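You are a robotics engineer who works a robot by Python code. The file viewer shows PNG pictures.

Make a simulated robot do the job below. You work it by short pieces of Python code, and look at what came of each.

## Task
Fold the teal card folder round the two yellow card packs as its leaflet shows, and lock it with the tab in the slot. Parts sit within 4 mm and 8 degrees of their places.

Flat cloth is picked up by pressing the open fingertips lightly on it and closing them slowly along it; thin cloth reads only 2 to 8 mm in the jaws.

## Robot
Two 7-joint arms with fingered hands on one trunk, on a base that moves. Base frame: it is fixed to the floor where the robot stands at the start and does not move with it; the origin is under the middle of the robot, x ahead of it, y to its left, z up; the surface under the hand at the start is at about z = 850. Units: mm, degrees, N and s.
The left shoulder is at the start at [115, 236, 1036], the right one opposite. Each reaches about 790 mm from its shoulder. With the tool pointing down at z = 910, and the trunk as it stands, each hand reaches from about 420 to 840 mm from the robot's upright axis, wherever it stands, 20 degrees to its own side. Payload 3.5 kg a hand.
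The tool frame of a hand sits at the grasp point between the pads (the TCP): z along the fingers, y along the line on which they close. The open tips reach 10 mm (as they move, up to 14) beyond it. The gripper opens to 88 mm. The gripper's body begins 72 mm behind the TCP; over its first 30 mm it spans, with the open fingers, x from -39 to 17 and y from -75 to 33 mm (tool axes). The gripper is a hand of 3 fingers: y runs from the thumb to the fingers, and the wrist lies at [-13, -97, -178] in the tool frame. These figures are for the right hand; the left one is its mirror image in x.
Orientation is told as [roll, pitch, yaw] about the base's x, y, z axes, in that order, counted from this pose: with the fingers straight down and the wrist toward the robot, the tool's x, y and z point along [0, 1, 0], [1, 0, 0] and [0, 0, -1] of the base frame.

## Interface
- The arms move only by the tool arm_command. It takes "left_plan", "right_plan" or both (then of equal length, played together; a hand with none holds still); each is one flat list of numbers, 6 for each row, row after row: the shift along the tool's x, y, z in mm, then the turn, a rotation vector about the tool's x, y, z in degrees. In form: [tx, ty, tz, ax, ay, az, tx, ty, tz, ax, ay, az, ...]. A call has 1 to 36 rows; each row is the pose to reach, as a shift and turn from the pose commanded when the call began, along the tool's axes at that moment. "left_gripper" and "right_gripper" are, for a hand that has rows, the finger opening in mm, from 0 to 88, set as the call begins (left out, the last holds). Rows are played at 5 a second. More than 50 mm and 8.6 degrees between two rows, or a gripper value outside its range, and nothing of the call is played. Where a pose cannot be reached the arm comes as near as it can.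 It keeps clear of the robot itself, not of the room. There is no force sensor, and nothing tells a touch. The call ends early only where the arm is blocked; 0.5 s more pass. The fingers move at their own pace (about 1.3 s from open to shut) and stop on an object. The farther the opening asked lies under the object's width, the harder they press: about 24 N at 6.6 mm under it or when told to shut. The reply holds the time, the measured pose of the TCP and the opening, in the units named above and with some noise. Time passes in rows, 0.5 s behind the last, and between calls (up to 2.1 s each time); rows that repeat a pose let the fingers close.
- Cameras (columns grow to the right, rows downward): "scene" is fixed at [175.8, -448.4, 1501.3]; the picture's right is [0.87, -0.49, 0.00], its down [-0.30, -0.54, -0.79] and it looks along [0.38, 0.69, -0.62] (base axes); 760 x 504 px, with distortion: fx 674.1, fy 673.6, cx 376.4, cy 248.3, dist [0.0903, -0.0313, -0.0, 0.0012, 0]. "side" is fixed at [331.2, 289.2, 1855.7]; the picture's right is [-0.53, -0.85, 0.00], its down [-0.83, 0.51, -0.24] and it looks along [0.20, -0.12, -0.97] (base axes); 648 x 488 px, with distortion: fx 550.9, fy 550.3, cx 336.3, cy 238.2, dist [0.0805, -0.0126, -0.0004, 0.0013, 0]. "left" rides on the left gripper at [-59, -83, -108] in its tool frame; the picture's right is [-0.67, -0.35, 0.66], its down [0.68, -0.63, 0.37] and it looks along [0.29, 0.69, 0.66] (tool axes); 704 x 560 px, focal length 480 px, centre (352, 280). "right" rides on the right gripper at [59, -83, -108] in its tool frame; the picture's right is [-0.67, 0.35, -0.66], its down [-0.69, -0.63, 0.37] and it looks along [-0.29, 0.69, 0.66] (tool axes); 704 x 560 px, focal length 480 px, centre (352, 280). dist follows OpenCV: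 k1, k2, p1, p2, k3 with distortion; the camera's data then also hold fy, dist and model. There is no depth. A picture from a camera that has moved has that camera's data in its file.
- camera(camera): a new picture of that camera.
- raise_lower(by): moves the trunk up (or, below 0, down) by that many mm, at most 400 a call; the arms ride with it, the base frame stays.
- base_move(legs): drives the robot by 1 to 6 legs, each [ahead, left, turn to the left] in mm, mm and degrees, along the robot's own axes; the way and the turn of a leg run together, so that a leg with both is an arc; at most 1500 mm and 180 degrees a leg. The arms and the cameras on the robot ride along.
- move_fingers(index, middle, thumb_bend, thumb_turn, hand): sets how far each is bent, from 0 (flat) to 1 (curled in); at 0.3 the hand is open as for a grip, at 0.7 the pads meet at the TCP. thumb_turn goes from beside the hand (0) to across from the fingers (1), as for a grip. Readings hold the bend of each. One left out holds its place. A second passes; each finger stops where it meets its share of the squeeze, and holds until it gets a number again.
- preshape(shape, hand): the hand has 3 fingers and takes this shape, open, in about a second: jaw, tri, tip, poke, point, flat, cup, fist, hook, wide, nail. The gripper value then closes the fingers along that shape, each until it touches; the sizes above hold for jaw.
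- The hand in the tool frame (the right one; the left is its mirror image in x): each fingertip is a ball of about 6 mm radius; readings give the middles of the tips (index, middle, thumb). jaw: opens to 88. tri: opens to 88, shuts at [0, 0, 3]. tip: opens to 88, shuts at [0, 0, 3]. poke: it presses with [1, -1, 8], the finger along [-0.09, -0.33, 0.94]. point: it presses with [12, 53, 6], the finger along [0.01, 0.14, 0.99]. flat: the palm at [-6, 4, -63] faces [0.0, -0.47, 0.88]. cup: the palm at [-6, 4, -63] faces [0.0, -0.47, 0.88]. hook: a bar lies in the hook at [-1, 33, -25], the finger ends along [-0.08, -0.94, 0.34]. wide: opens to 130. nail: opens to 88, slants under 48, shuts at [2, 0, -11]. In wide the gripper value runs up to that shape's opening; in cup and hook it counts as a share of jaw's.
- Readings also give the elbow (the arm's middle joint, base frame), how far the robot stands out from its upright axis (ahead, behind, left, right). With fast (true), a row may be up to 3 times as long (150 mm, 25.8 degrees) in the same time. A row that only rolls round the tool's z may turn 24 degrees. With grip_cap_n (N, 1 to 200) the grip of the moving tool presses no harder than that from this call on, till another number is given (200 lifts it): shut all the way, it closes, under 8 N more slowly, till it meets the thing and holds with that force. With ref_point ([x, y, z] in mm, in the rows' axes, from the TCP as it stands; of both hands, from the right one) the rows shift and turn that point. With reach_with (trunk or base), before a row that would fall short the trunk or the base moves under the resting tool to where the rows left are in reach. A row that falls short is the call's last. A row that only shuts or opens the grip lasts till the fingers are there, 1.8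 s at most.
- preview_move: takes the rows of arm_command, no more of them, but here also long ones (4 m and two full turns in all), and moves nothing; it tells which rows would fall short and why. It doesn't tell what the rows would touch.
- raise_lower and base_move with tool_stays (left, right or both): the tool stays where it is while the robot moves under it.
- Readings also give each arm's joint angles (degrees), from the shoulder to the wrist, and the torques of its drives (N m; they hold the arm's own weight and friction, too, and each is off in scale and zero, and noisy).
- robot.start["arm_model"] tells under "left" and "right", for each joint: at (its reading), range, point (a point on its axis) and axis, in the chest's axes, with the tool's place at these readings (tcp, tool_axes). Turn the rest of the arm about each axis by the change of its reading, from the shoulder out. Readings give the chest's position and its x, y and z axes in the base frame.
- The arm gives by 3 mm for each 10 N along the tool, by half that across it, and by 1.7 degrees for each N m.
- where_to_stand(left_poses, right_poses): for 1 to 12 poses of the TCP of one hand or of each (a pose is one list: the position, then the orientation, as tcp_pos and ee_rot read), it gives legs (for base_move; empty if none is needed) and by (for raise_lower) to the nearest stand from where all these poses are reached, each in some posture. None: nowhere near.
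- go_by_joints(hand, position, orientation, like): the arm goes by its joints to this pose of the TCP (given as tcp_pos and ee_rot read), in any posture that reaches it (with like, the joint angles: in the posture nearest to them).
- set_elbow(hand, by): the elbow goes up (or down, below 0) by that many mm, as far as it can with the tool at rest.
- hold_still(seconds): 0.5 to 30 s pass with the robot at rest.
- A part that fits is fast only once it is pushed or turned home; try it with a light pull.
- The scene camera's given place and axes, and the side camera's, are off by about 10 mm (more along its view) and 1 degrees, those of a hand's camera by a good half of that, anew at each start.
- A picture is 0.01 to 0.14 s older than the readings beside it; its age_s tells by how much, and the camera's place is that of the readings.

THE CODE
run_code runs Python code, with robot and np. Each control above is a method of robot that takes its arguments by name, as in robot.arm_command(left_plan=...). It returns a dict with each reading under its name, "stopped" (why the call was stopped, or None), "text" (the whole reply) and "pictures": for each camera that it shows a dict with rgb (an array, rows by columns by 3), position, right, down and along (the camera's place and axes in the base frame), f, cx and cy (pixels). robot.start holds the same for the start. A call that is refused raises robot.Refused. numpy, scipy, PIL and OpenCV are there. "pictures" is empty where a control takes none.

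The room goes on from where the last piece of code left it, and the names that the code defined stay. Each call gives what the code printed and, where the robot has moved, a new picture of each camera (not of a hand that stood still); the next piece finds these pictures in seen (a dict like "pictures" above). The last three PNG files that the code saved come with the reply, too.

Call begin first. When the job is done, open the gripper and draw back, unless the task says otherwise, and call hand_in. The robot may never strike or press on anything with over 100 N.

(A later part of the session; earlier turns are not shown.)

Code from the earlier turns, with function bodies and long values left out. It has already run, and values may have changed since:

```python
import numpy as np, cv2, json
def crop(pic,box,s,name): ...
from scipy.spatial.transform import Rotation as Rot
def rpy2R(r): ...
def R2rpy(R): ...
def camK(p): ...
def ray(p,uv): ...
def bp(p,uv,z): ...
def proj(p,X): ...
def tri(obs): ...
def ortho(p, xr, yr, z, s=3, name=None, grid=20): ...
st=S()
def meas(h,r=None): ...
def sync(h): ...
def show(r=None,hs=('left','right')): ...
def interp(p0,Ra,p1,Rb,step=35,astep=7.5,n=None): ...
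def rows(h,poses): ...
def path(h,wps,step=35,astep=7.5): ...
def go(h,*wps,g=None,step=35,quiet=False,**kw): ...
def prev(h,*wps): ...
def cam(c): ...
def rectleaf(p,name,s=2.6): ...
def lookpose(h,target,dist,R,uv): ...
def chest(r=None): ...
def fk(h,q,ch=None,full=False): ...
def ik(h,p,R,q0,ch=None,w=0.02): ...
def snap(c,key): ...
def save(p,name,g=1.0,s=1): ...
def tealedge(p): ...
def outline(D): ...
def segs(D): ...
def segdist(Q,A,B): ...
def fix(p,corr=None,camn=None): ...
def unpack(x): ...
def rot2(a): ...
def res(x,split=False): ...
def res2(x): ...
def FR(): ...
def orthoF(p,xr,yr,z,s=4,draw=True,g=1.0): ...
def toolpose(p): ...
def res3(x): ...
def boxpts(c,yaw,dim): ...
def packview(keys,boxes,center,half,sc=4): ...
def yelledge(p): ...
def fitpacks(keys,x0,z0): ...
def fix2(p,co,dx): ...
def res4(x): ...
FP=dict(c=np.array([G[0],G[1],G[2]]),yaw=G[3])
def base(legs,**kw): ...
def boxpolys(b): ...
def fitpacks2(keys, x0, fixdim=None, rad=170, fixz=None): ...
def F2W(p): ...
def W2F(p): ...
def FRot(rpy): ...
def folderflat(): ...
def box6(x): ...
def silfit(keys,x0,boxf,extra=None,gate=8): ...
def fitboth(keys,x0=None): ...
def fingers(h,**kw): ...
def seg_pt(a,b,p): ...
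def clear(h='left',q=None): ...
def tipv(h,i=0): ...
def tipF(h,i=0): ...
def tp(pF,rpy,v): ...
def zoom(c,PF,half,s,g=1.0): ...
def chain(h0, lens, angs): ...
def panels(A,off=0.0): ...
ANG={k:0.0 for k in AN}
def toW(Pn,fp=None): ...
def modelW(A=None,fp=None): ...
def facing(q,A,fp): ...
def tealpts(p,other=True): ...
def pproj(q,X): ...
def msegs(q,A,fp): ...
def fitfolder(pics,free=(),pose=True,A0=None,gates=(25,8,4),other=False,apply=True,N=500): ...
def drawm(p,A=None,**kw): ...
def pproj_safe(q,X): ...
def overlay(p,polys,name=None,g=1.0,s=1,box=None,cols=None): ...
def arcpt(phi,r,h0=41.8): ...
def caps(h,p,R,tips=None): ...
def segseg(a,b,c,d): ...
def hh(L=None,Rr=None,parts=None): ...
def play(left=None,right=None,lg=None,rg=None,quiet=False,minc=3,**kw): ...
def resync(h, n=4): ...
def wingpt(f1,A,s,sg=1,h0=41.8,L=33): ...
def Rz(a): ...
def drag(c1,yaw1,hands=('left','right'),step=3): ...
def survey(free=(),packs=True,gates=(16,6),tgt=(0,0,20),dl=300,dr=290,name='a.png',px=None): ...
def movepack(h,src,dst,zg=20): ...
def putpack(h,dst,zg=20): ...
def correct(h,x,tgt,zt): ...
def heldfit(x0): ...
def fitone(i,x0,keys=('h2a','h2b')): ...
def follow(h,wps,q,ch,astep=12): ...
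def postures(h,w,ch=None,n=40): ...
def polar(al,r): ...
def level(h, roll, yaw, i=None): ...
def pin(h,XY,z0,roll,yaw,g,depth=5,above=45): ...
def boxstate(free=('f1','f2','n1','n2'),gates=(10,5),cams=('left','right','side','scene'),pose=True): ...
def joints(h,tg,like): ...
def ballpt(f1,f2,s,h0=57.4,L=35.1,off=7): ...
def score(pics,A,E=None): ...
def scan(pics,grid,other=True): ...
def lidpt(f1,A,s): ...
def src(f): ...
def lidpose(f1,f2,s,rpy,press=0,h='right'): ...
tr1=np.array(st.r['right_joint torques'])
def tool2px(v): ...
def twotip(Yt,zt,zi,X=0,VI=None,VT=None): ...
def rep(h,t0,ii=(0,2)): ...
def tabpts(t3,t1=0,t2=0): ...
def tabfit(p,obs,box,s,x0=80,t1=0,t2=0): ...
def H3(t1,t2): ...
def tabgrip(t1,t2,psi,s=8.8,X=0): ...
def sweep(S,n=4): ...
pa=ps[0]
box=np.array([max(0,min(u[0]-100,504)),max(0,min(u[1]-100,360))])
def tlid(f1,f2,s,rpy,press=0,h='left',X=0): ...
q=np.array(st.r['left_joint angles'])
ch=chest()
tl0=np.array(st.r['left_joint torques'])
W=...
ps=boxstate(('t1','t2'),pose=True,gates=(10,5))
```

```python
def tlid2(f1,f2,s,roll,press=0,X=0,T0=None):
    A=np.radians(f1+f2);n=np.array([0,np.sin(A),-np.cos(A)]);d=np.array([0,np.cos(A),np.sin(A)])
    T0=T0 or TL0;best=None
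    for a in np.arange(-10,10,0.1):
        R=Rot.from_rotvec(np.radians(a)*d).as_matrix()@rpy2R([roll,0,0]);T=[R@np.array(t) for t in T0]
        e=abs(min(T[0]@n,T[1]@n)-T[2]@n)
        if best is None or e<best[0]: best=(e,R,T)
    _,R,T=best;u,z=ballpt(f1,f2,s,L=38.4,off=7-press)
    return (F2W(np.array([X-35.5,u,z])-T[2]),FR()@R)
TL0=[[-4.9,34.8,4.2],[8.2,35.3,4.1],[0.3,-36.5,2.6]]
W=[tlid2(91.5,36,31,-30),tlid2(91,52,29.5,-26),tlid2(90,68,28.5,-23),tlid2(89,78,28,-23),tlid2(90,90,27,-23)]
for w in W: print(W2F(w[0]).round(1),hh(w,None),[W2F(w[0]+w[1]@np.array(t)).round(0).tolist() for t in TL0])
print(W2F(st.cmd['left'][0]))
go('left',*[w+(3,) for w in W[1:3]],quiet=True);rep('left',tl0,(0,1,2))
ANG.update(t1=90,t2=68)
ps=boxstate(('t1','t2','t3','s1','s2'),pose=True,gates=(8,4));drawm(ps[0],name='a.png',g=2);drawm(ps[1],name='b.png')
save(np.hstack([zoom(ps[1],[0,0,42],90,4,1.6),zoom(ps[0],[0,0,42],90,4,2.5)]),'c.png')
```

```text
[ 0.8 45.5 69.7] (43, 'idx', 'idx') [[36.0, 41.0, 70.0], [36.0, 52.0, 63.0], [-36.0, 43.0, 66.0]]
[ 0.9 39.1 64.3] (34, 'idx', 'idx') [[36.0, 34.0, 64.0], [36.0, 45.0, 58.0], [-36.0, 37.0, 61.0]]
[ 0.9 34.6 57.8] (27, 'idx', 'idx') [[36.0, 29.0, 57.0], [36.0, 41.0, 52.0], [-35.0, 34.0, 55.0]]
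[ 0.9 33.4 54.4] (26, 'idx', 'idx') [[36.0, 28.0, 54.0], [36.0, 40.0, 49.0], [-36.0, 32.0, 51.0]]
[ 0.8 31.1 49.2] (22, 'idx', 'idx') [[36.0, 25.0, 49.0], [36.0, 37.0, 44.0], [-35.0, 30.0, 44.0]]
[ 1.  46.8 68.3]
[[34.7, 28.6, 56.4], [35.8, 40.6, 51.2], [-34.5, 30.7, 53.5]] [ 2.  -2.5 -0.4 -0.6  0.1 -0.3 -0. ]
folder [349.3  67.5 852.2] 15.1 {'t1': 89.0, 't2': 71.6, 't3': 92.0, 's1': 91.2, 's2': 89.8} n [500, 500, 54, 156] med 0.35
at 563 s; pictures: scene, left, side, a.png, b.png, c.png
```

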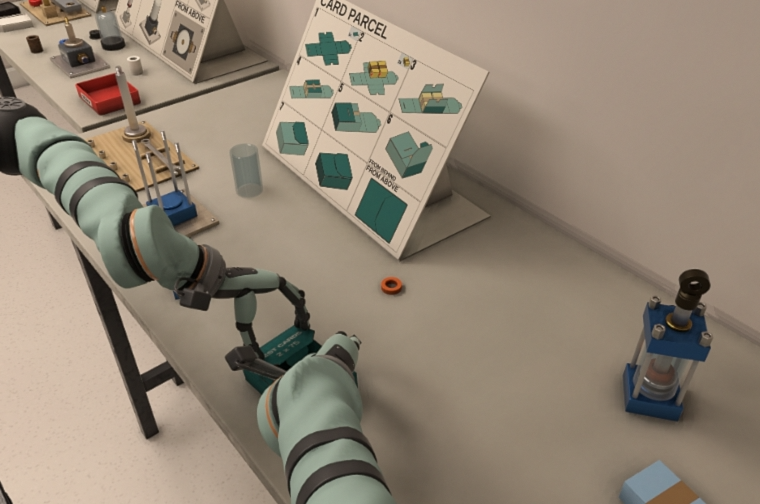

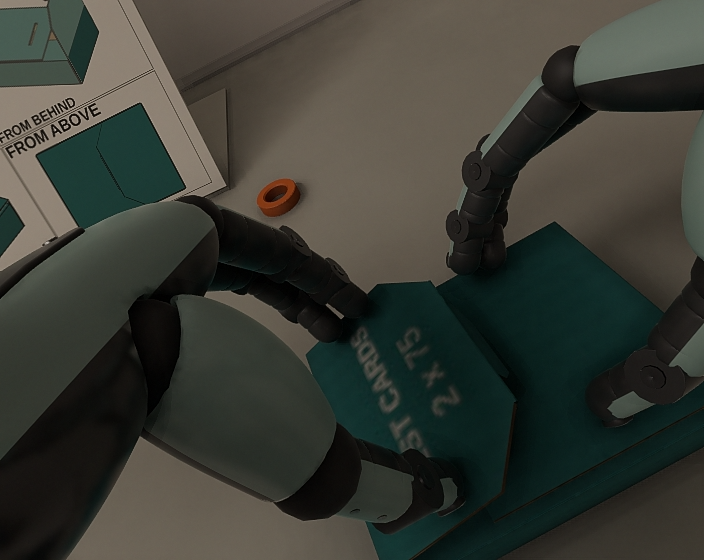

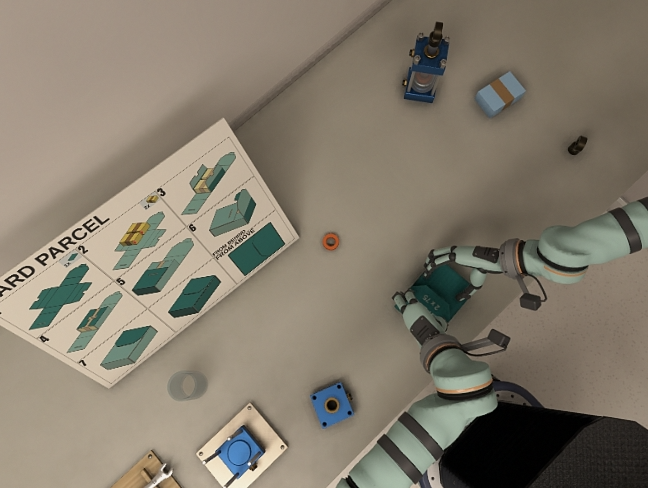

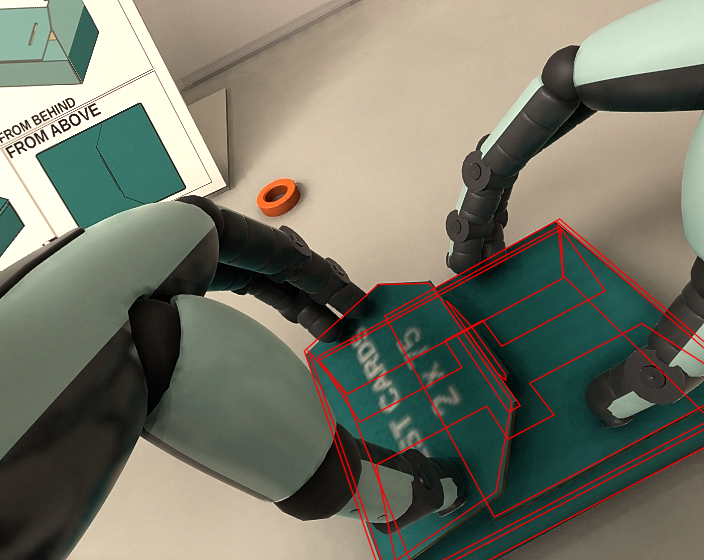

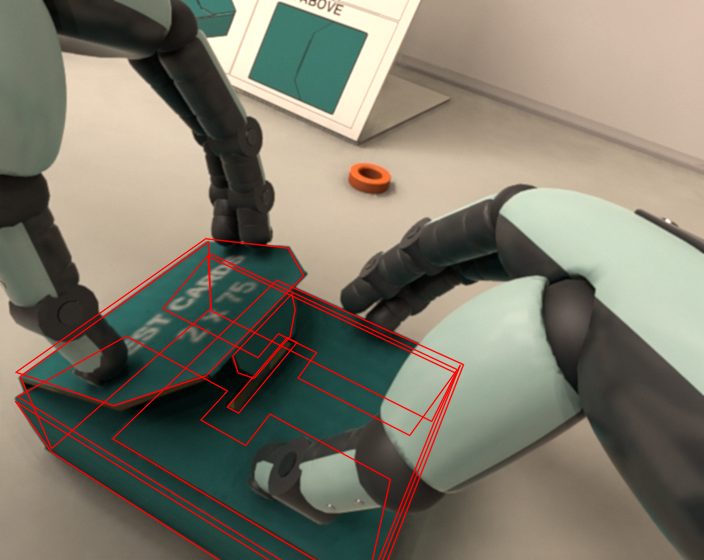

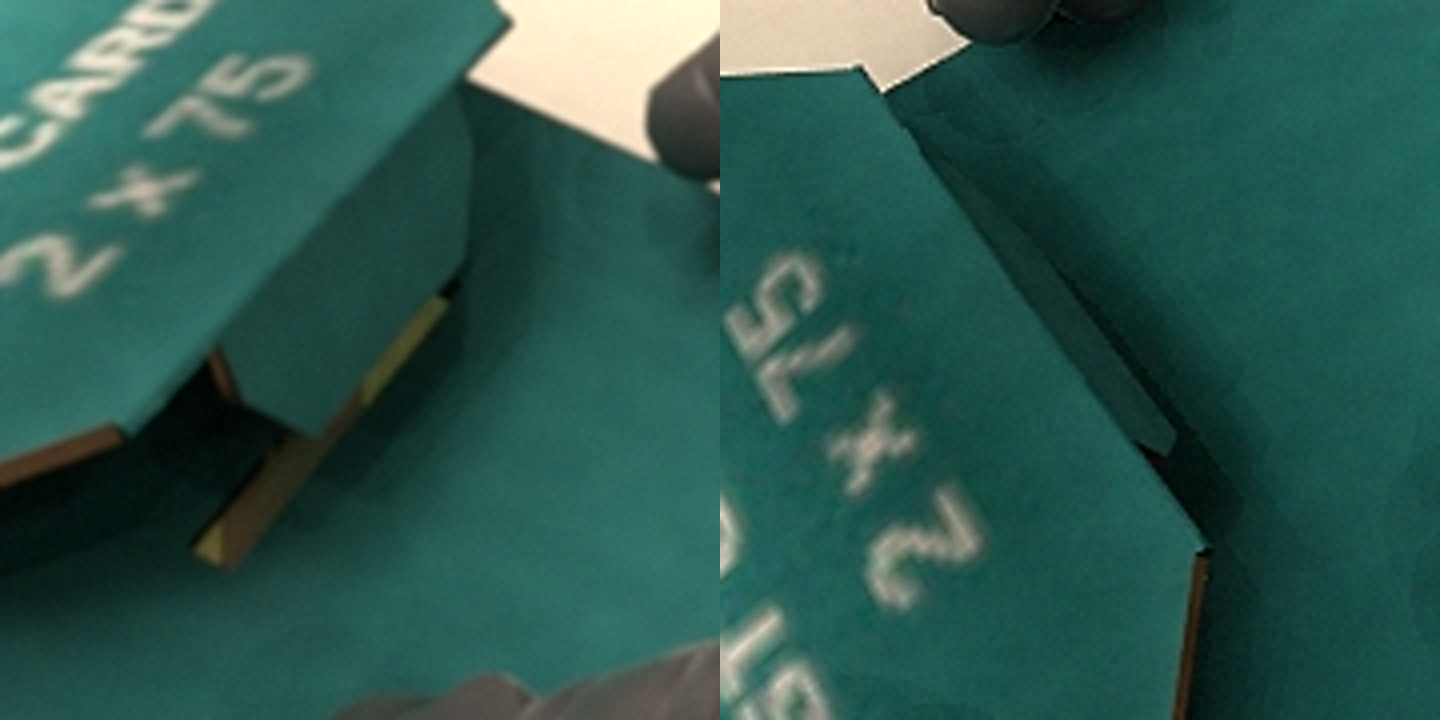

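```python
FP['c']=np.array([349.2,68.6,852.2]);FP['yaw']=15.9
p,R=st.cmd['left']
go('left',(p+FR()@np.array([0,-0.6,-2.4]),R,1),quiet=True);rep('left',tl0,(0,1,2))
pl=snap('left','i0l');pr=snap('right','i0r')
def zbox(p,PF,half):
    u=np.round(proj(fix(p),F2W(PF))).astype(int);return u-half
def showslot(pl,pr,name='c.png'):
    save(np.hstack([zoom(pr,[0,0,38],60,6,1.9),zoom(pl,[0,0,38],60,6,3.2)]),name)
    print(zbox(pr,[0,0,38],60),zbox(pl,[0,0,38],60),W2F(fix(pl)['position']).round(1),W2F(fix(pr)['position']).round(1))
showslot(pl,pr)
```

```text
[[35.9, 28.3, 56.6], [36.9, 40.2, 51.4], [-33.9, 32.3, 55.6]] [ 1.4 -2.7 -0.6 -1.   0.  -0.2 -0. ]
[206 305] [429 302] [-81.7  24.5 182.9] [-90.  -48.3 162.3]
at 564 s; pictures: scene, left, side, c.png
```

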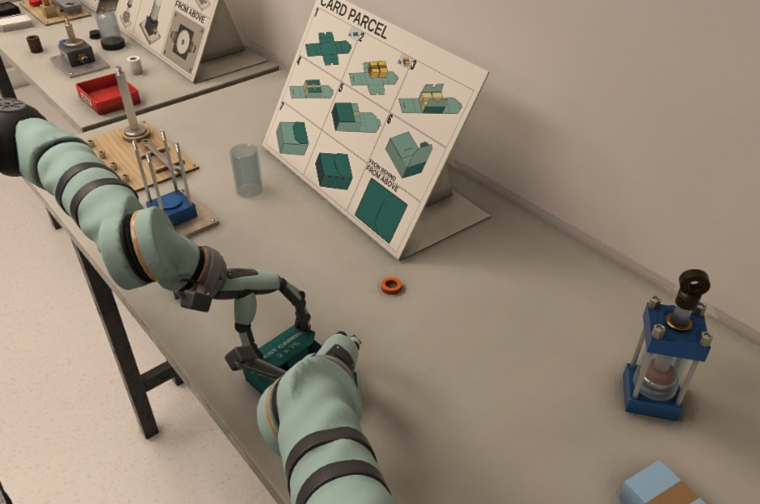

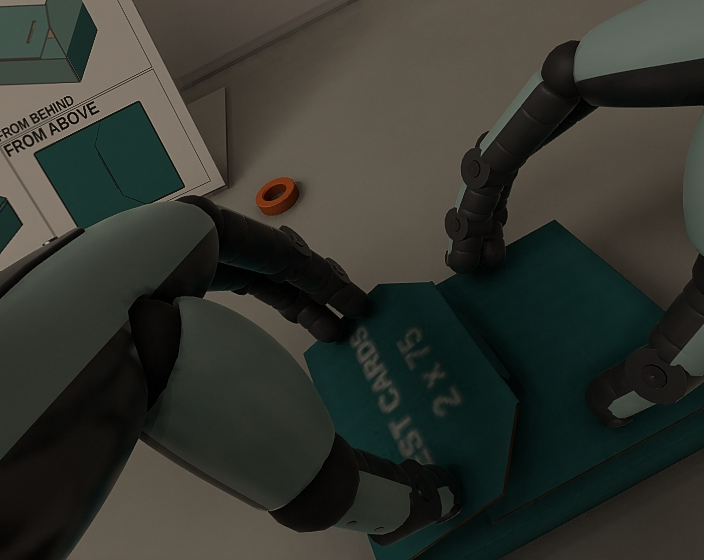

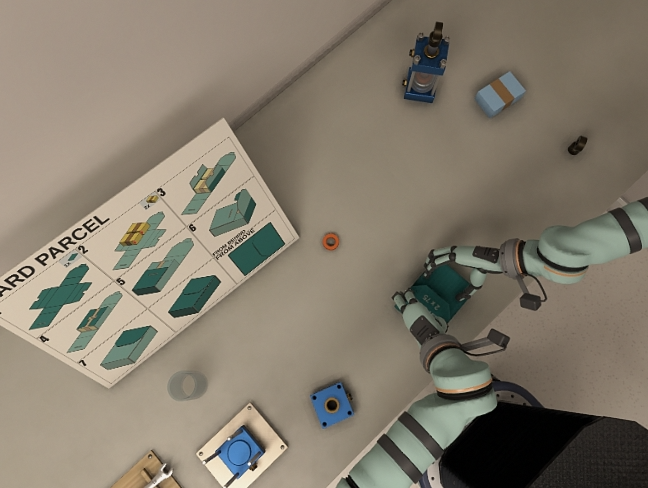

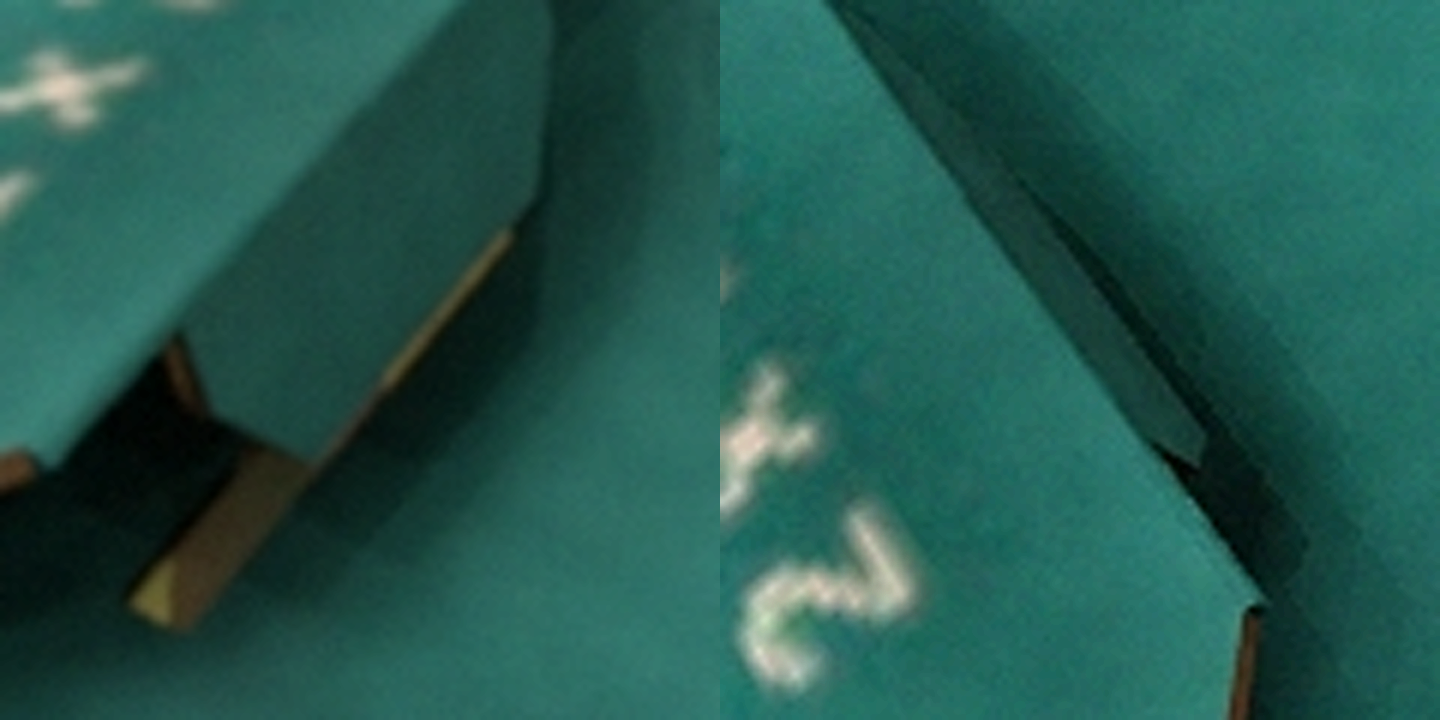

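```python
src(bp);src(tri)
def ray(p,box,s,u):
    q=fix(p);u=(np.array(u)+0.5)/s-0.5+box
    d=q['along']+q['right']*(u[0]-q['cx'])/q['f']+q['down']*(u[1]-q['cy'])/q['f']
    return W2F(q['position']),FR().T@d
def hit(r,ax,v): o,d=r;return o+d*(v-o[ax])/d[ax]
br,bl=np.array([206,305]),np.array([429,302])
for nm,u in(('slot near -Y',(185,634)),('slot near +Y',(124,603)),('slot far -Y',(543,207))): print(nm,hit(ray(pr,br,6,u),2,35.1).round(1))
for nm,u,X in(('tab near',(310,463),-10.4),('tab far',(540,190),10.4),('tab mid near',(205,412),-15.8),('shoulder',(45,470),-25.5)): print(nm,hit(ray(pr,br,6,u),0,X).round(1))
print('left')
for nm,u,X in(('tab near',(487,440),-10.4),('tab mid near',(478,468),-15.8),('shoulder',(545,603),-25.5)): print(nm,hit(ray(pl,bl,6,u),0,X).round(1))
for u in((325,205),(505,430),(587,545)): print(hit(ray(pl,bl,6,u),2,35.1).round(1))
```

```text
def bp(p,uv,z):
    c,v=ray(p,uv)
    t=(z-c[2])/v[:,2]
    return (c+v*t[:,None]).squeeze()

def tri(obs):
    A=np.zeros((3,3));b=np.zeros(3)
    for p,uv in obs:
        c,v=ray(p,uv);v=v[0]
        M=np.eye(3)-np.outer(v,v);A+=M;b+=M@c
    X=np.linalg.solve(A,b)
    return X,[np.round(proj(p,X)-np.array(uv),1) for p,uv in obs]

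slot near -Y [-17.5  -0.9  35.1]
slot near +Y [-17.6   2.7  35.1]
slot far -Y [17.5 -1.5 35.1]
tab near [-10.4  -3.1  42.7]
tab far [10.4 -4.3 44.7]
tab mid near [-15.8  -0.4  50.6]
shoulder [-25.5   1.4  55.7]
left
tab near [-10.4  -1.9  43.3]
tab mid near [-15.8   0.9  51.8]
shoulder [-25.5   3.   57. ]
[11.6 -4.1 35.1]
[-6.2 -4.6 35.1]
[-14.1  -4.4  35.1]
at 564 s; pictures: none, as the robot has not moved
```

```python
rayF=ray
def ray(p,uv):
    uv=np.atleast_2d(np.array(uv,float))
    if p.get('dist') is not None:
        K=np.array([[p['f'],0,p['cx']],[0,p.get('fy',p['f']),p['cy']],[0,0,1.]])
        n=cv2.undistortPoints(uv[:,None,:],K,np.array(p['dist'],float))[:,0]
    else: n=(uv-[p['cx'],p['cy']])/p['f']
    v=np.array(p['along'])+n[:,:1]*np.array(p['right'])+n[:,1:]*np.array(p['down'])
    return np.array(p['position'],float),v/np.linalg.norm(v,axis=1)[:,None]
q=fix(snap('scene','tmp'));print(bp(q,proj(q,[400,100,850.]),850))
p,R=st.cmd['left']
go('left',(p+FR()@np.array([0,3.6,-2.4]),R,1),quiet=True);rep('left',tl0,(0,1,2))
pl=snap('left','i0l');pr=snap('right','i0r');showslot(pl,pr)
```

```text
[400. 100. 850.]
[[35.7, 32.4, 53.6], [35.9, 45.7, 49.6], [-32.8, 35.8, 50.9]] [ 0.6 -1.8 -0.8 -0.7  0.1 -0.3  0. ]
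[206 304] [436 292] [-82.8  27.9 180.6] [-90.  -48.4 162.3]
at 565 s; pictures: scene, left, side, c.png
```

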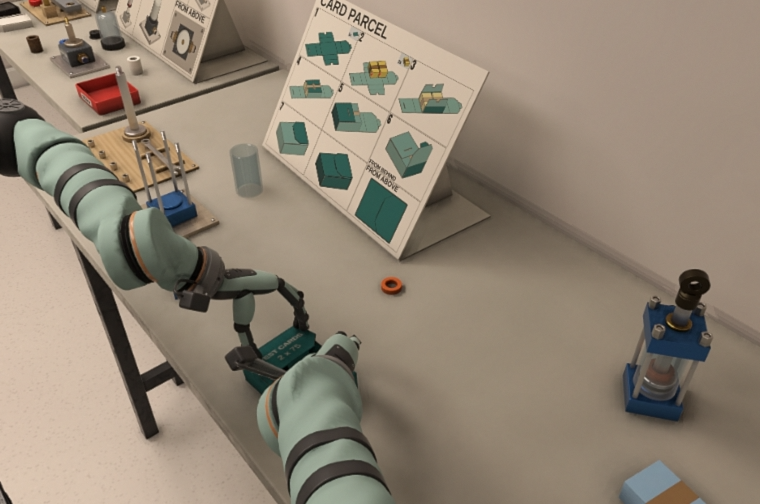

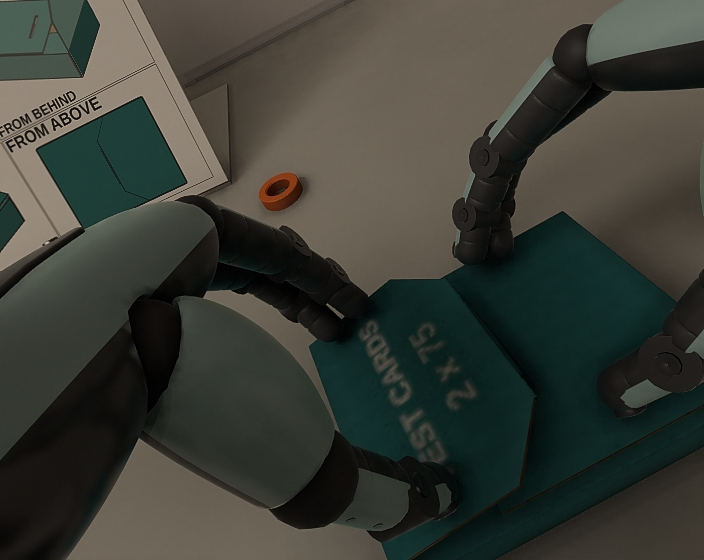

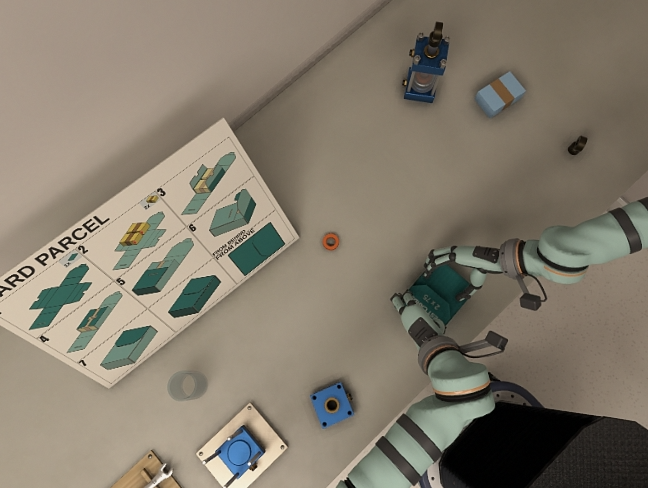

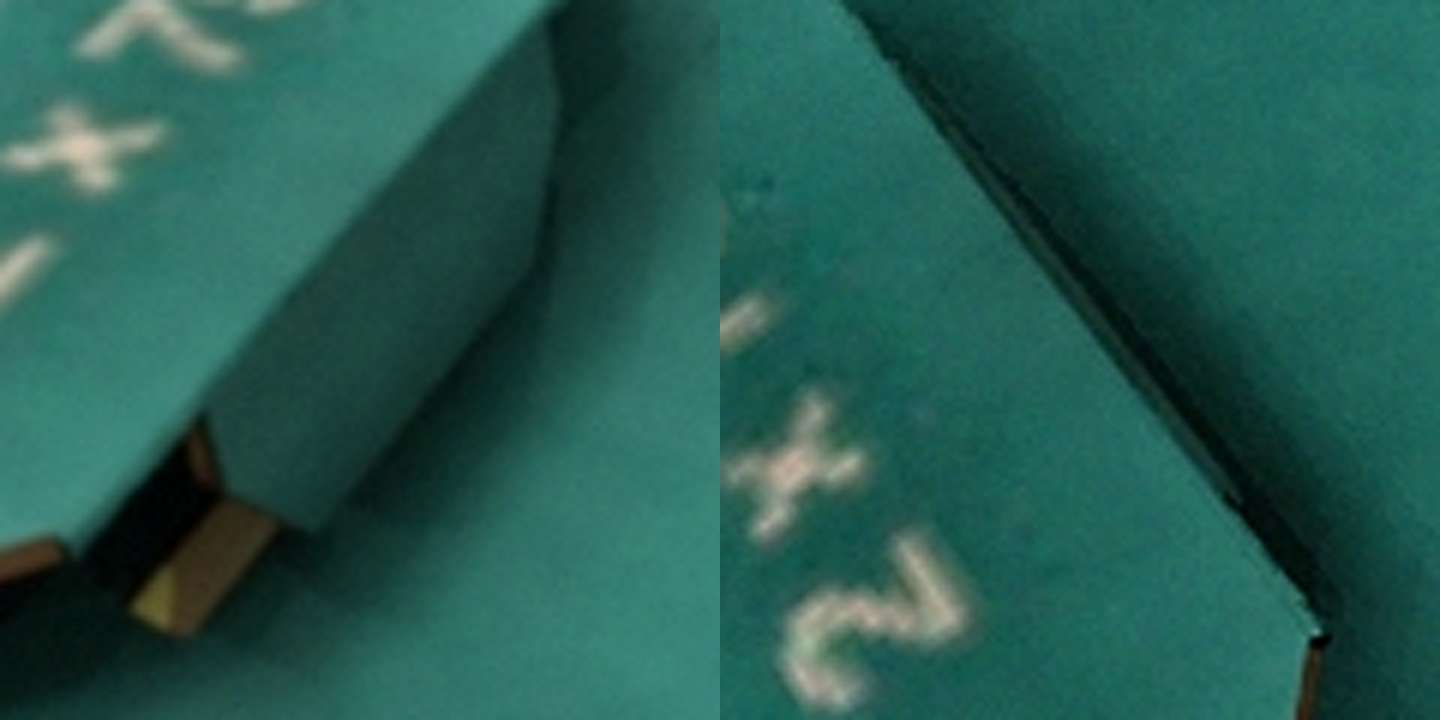

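```python
br=np.array([206,304])
for nm,u in(('slot near -Y',(188,639)),('slot near +Y',(126,608))): print(nm,hit(rayF(pr,br,6,u),2,35.1).round(1))
for nm,u,X in(('tab near',(314,533),-10.4),('tab far',(533,265),10.4),('tab mid near',(225,494),-15.8),('shoulder',(75,560),-25.5)): print(nm,hit(rayF(pr,br,6,u),0,X).round(1))
ANG.update(t1=88,t2=79,t3=88)
fitfolder([pl,pr],('t1','t2','t3'),pose=False,gates=(8,4),other=True)
drawm(pr,name='a.png',s=2)
```

```text
slot near -Y [-17.5  -1.   35.1]
slot near +Y [-17.6   2.6  35.1]
tab near [-10.4  -3.7  37.7]
tab far [10.4 -4.5 39. ]
tab mid near [-15.8  -1.7  45.6]
shoulder [-25.5  -0.2  50.6]
folder [349.2  68.6 852.2] 15.9 {'t1': 90.4, 't2': 75.4, 't3': 88.0} n [500, 500] med 0.53
at 565 s; pictures: a.png
```

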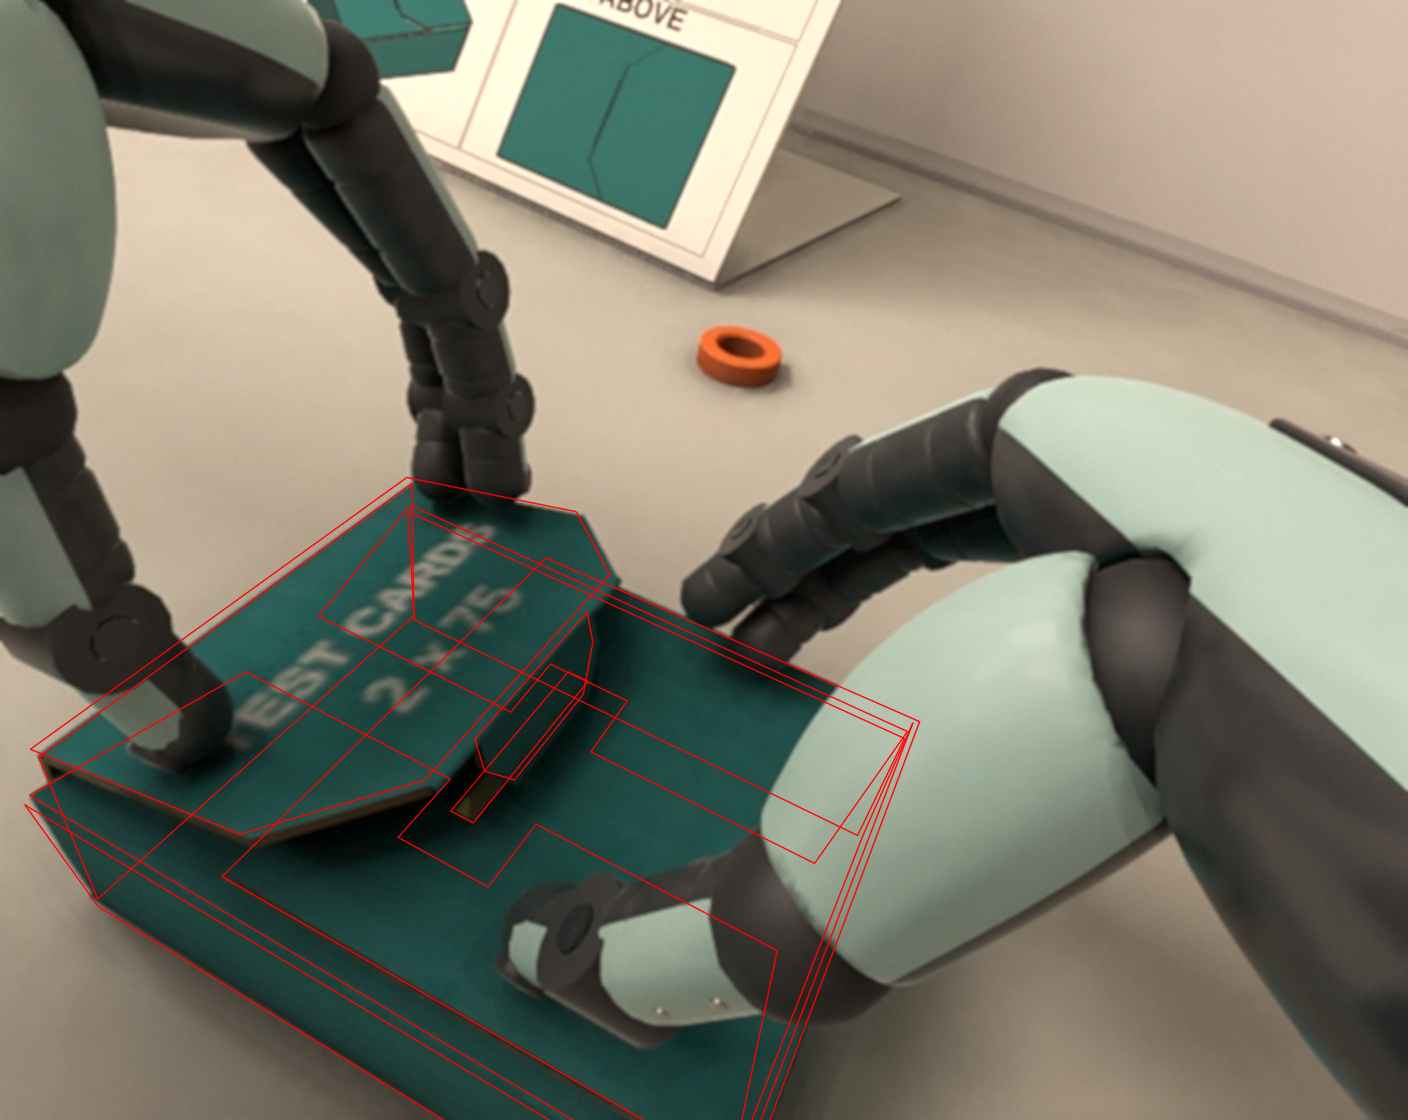

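```python
p,R=st.cmd['left']
ims=[]
for k in range(2):
    go('left',(p+FR()@np.array([0,2.0*(k+1),-0.15*(k+1)]),R,1),quiet=True);rep('left',tl0,(0,1,2))
    pl=snap('left','i0l');pr=snap('right','i0r');ims.append(cv2.resize(np.clip(pr['rgb'][304:424,206:326]*1.9,0,255).astype(np.uint8),None,fx=6,fy=6,interpolation=cv2.INTER_CUBIC))
save(np.hstack(ims),'c.png')
```

```text
[[35.9, 34.9, 51.8], [36.1, 48.2, 47.8], [-34.5, 39.7, 49.9]] [ 0.9 -1.7 -0.4 -0.8  0.1 -0.2 -0.1]
[[37.0, 36.4, 51.9], [36.6, 50.0, 48.2], [-32.9, 40.2, 49.3]] [ 1.1 -2.  -0.7 -0.7  0.2 -0.2 -0.1]
at 567 s; pictures: scene, left, side, c.png
```

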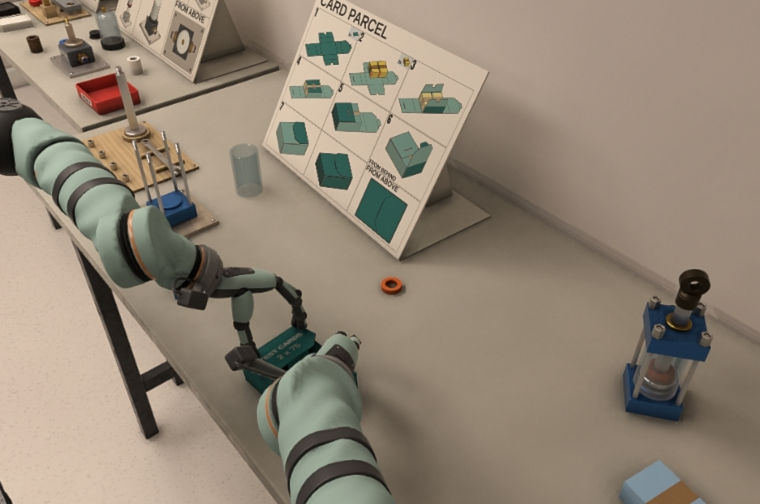

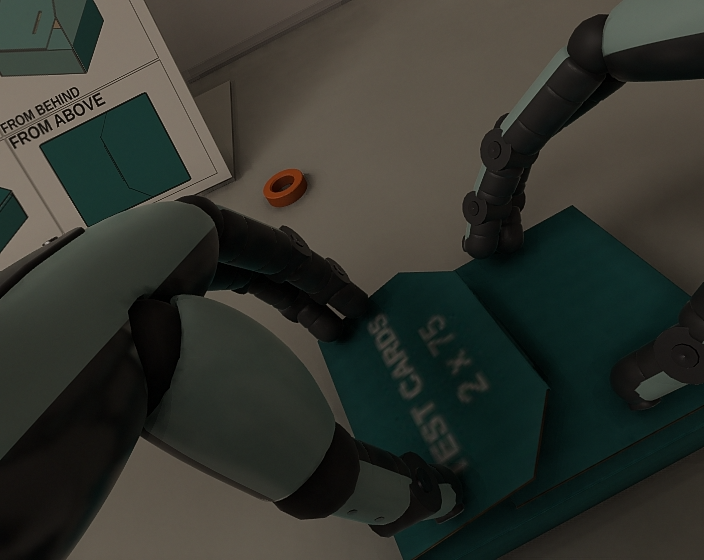

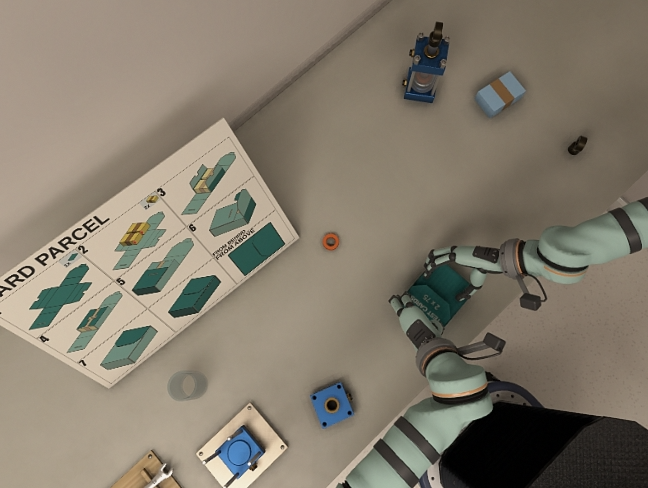

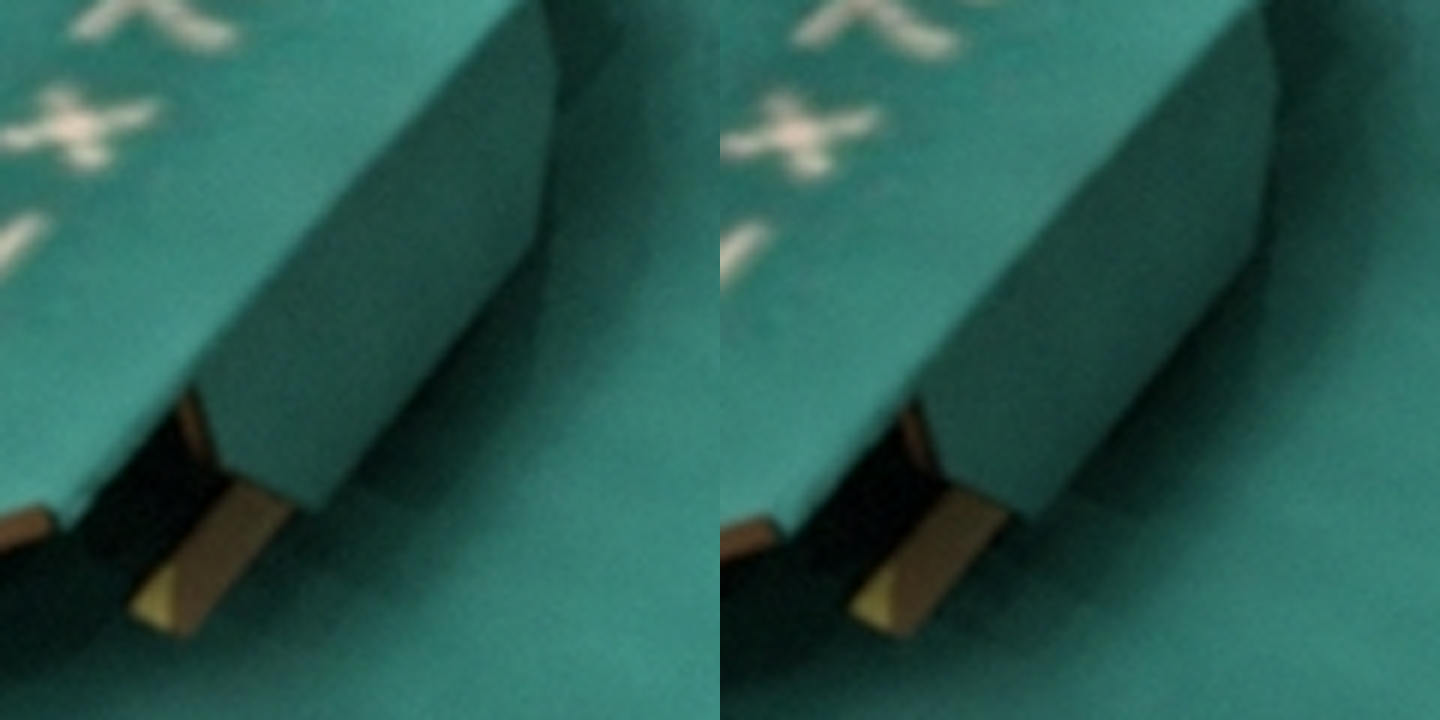

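```python
p,R=st.cmd['left']
w1=(p+FR()@np.array([0,-12,5.5]),R,3);w2=(p+FR()@np.array([-19,-12,5.5]),R,4)
print(hh(w2[:2],None))
go('left',w1,w2,quiet=True);rep('left',tl0,(0,1,2))
play(left=[st.cmd['left']]*5,lg=88,quiet=True);rep('left',tl0,(0,1,2));print(st.r['left_fingertips'],st.r['left_joint angles'])
ANG.update(t1=91,t2=68)
ps=boxstate(('t1','t2'),pose=False,gates=(10,5),cams=('left','right'));drawm(ps[1],name='a.png',s=2)
```

```text
(27, 'cam', 'cam')
[[17.4, 24.9, 58.3], [18.7, 38.9, 53.0], [-52.4, 28.7, 55.5]] [ 1.  -2.4 -0.1 -0.8 -0.1 -0.2 -0. ]
[[32.4, 25.2, 59.2], [34.2, 38.1, 53.2], [-66.1, 28.3, 55.6]] [ 1.6 -2.8  0.1 -0.7  0.1 -0.1 -0. ]
[[-5.2, 48.9, 2.5], [9.0, 50.8, 3.1], [-0.4, -49.6, 1.4]] [81.1, 39.7, -74.0, 116.2, 62.2, -91.5, 140.0]
folder [349.2  68.6 852.2] 15.9 {'t1': 90.3, 't2': 65.8} n [500, 500] med 0.74
at 576 s; pictures: scene, left, side, a.png
```

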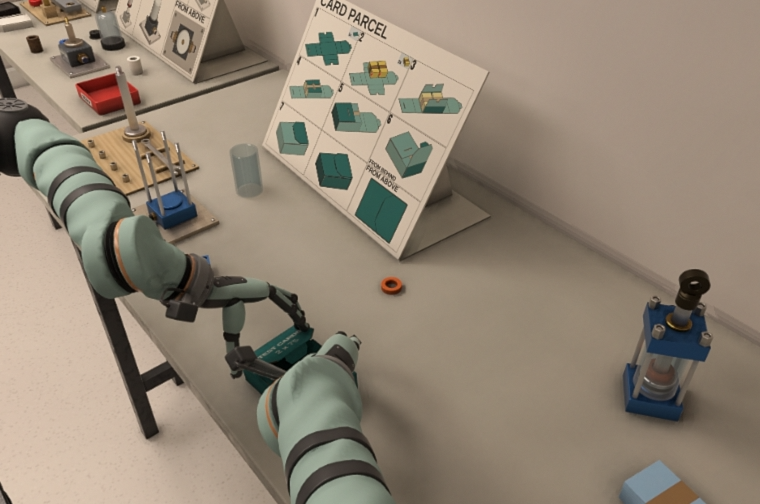

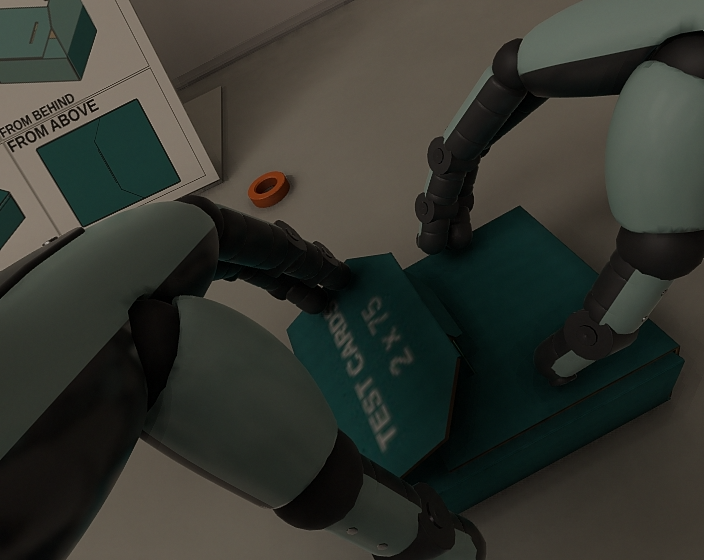

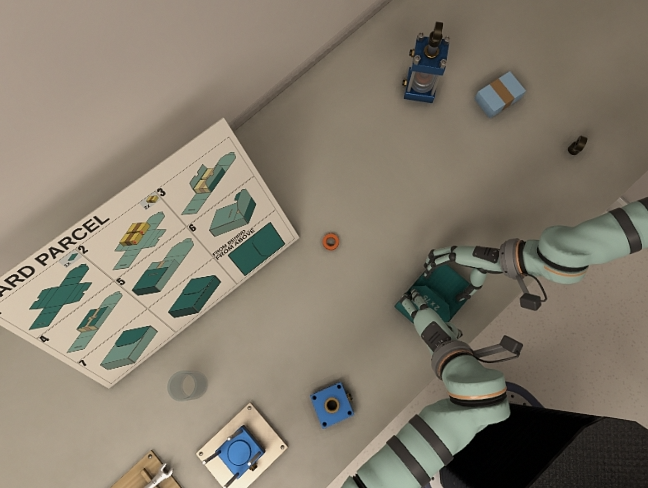

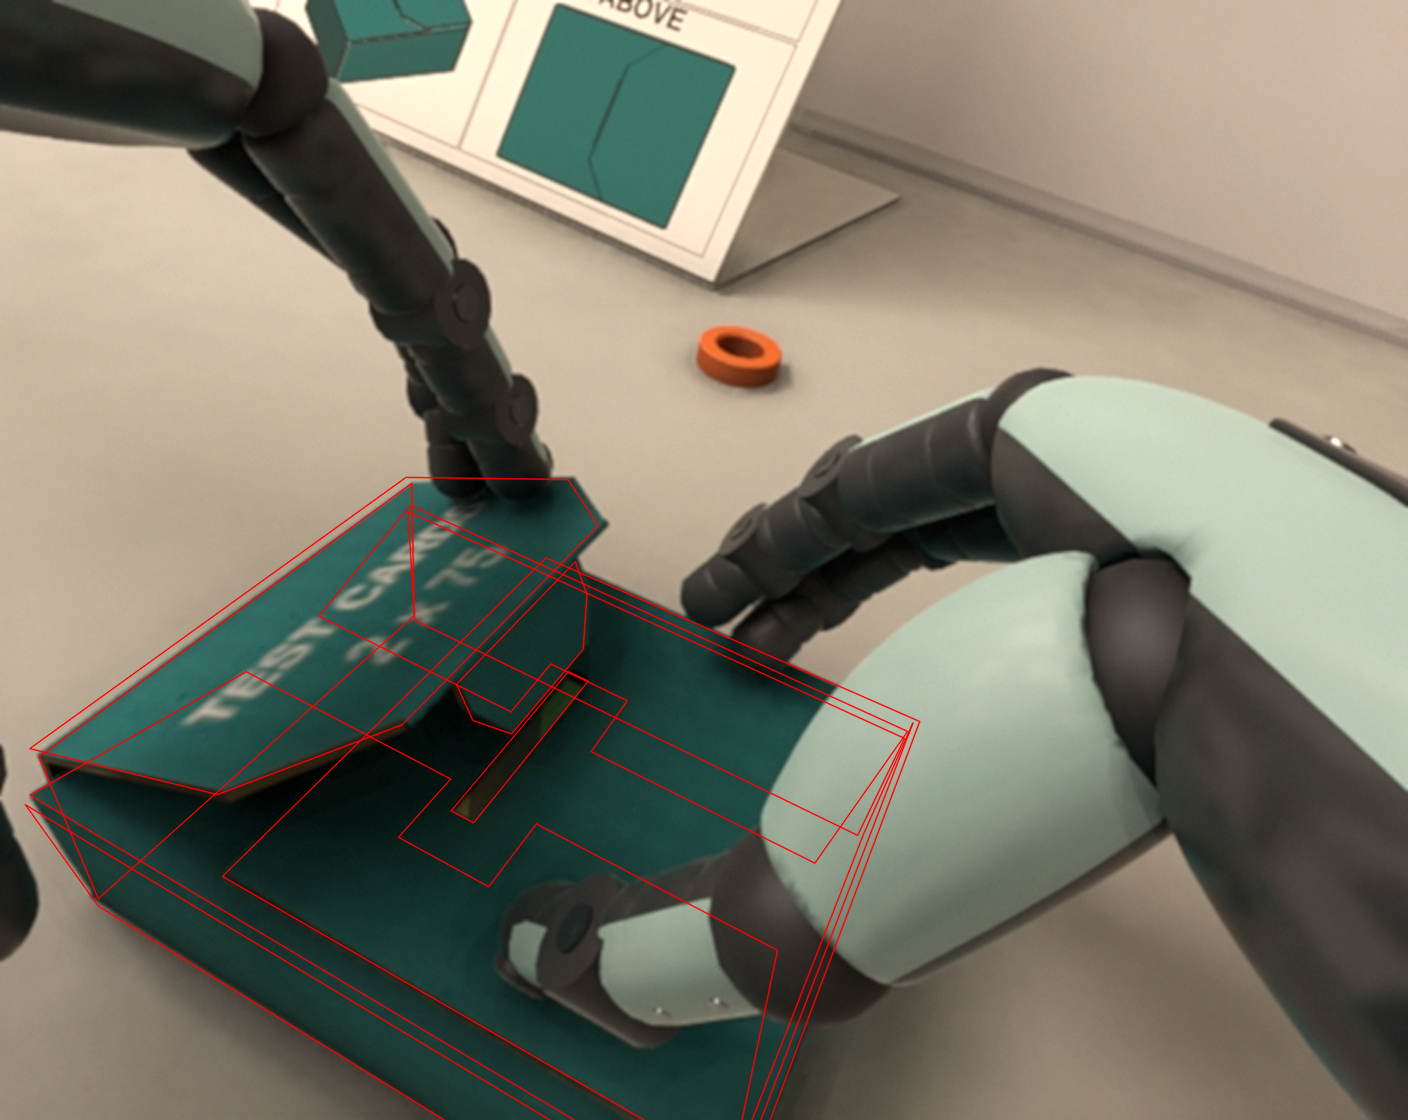

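```python
VM=tipv('left',1)
R=st.cmd['left'][1];R2=FR()@Rot.from_euler('y',-8,degrees=True).as_matrix()@FR().T@R
def mid(Y,z,X=30,R=None): return tp([X,Y,z],R2 if R is None else R,VM)
print(W2F(st.cmd['left'][0]+R@VM))
W=[mid(29,56),mid(28.5,51.5)]
print([hh(w,None) for w in W],[W2F(W[-1][0]+R2@tipv('left',i)).round() for i in range(3)])
go('left',*[w+(2,) for w in W],quiet=True);rep('left',tl0,(0,1,2))
def rz(pr): return cv2.resize(np.clip(pr['rgb'][304:424,206:326]*1.9,0,255).astype(np.uint8),None,fx=6,fy=6,interpolation=cv2.INTER_CUBIC)
ims=[rz(snap('right','i0r'))]
for Y in (31,33,35):
    go('left',mid(Y,51.3)+(1,),quiet=True);rep('left',tl0,(0,1,2));pr=snap('right','i0r');ims.append(rz(pr))
save(np.vstack([np.hstack(ims[:2]),np.hstack(ims[2:])]),'c.png')
```

```text
[32.9 37.7 52.9]
[(18, 'idx', 'idx'), (15, 'idx', 'idx')] [array([27., 16., 57.]), array([30., 28., 52.]), array([-70.,  20.,  41.])]
[[27.3, 16.6, 56.2], [29.9, 29.0, 50.3], [-69.8, 20.3, 39.1]] [ 1.1 -2.1 -0.5 -0.4  0.1 -0.2  0. ]
[[27.4, 17.3, 57.7], [28.8, 29.9, 51.3], [-69.7, 21.0, 40.8]] [ 1.1 -2.3 -0.3 -0.5  0.  -0.2  0. ]
[[28.4, 19.0, 56.7], [29.8, 31.5, 50.3], [-68.7, 22.7, 39.6]] [ 0.9 -2.2 -0.3 -0.2  0.1 -0.3  0.1]
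[[27.5, 21.7, 57.7], [28.9, 34.2, 51.3], [-69.6, 25.3, 40.6]] [ 0.5 -2.2 -0.7 -0.2  0.1 -0.2  0.1]
at 583 s; pictures: scene, left, side, c.png
```

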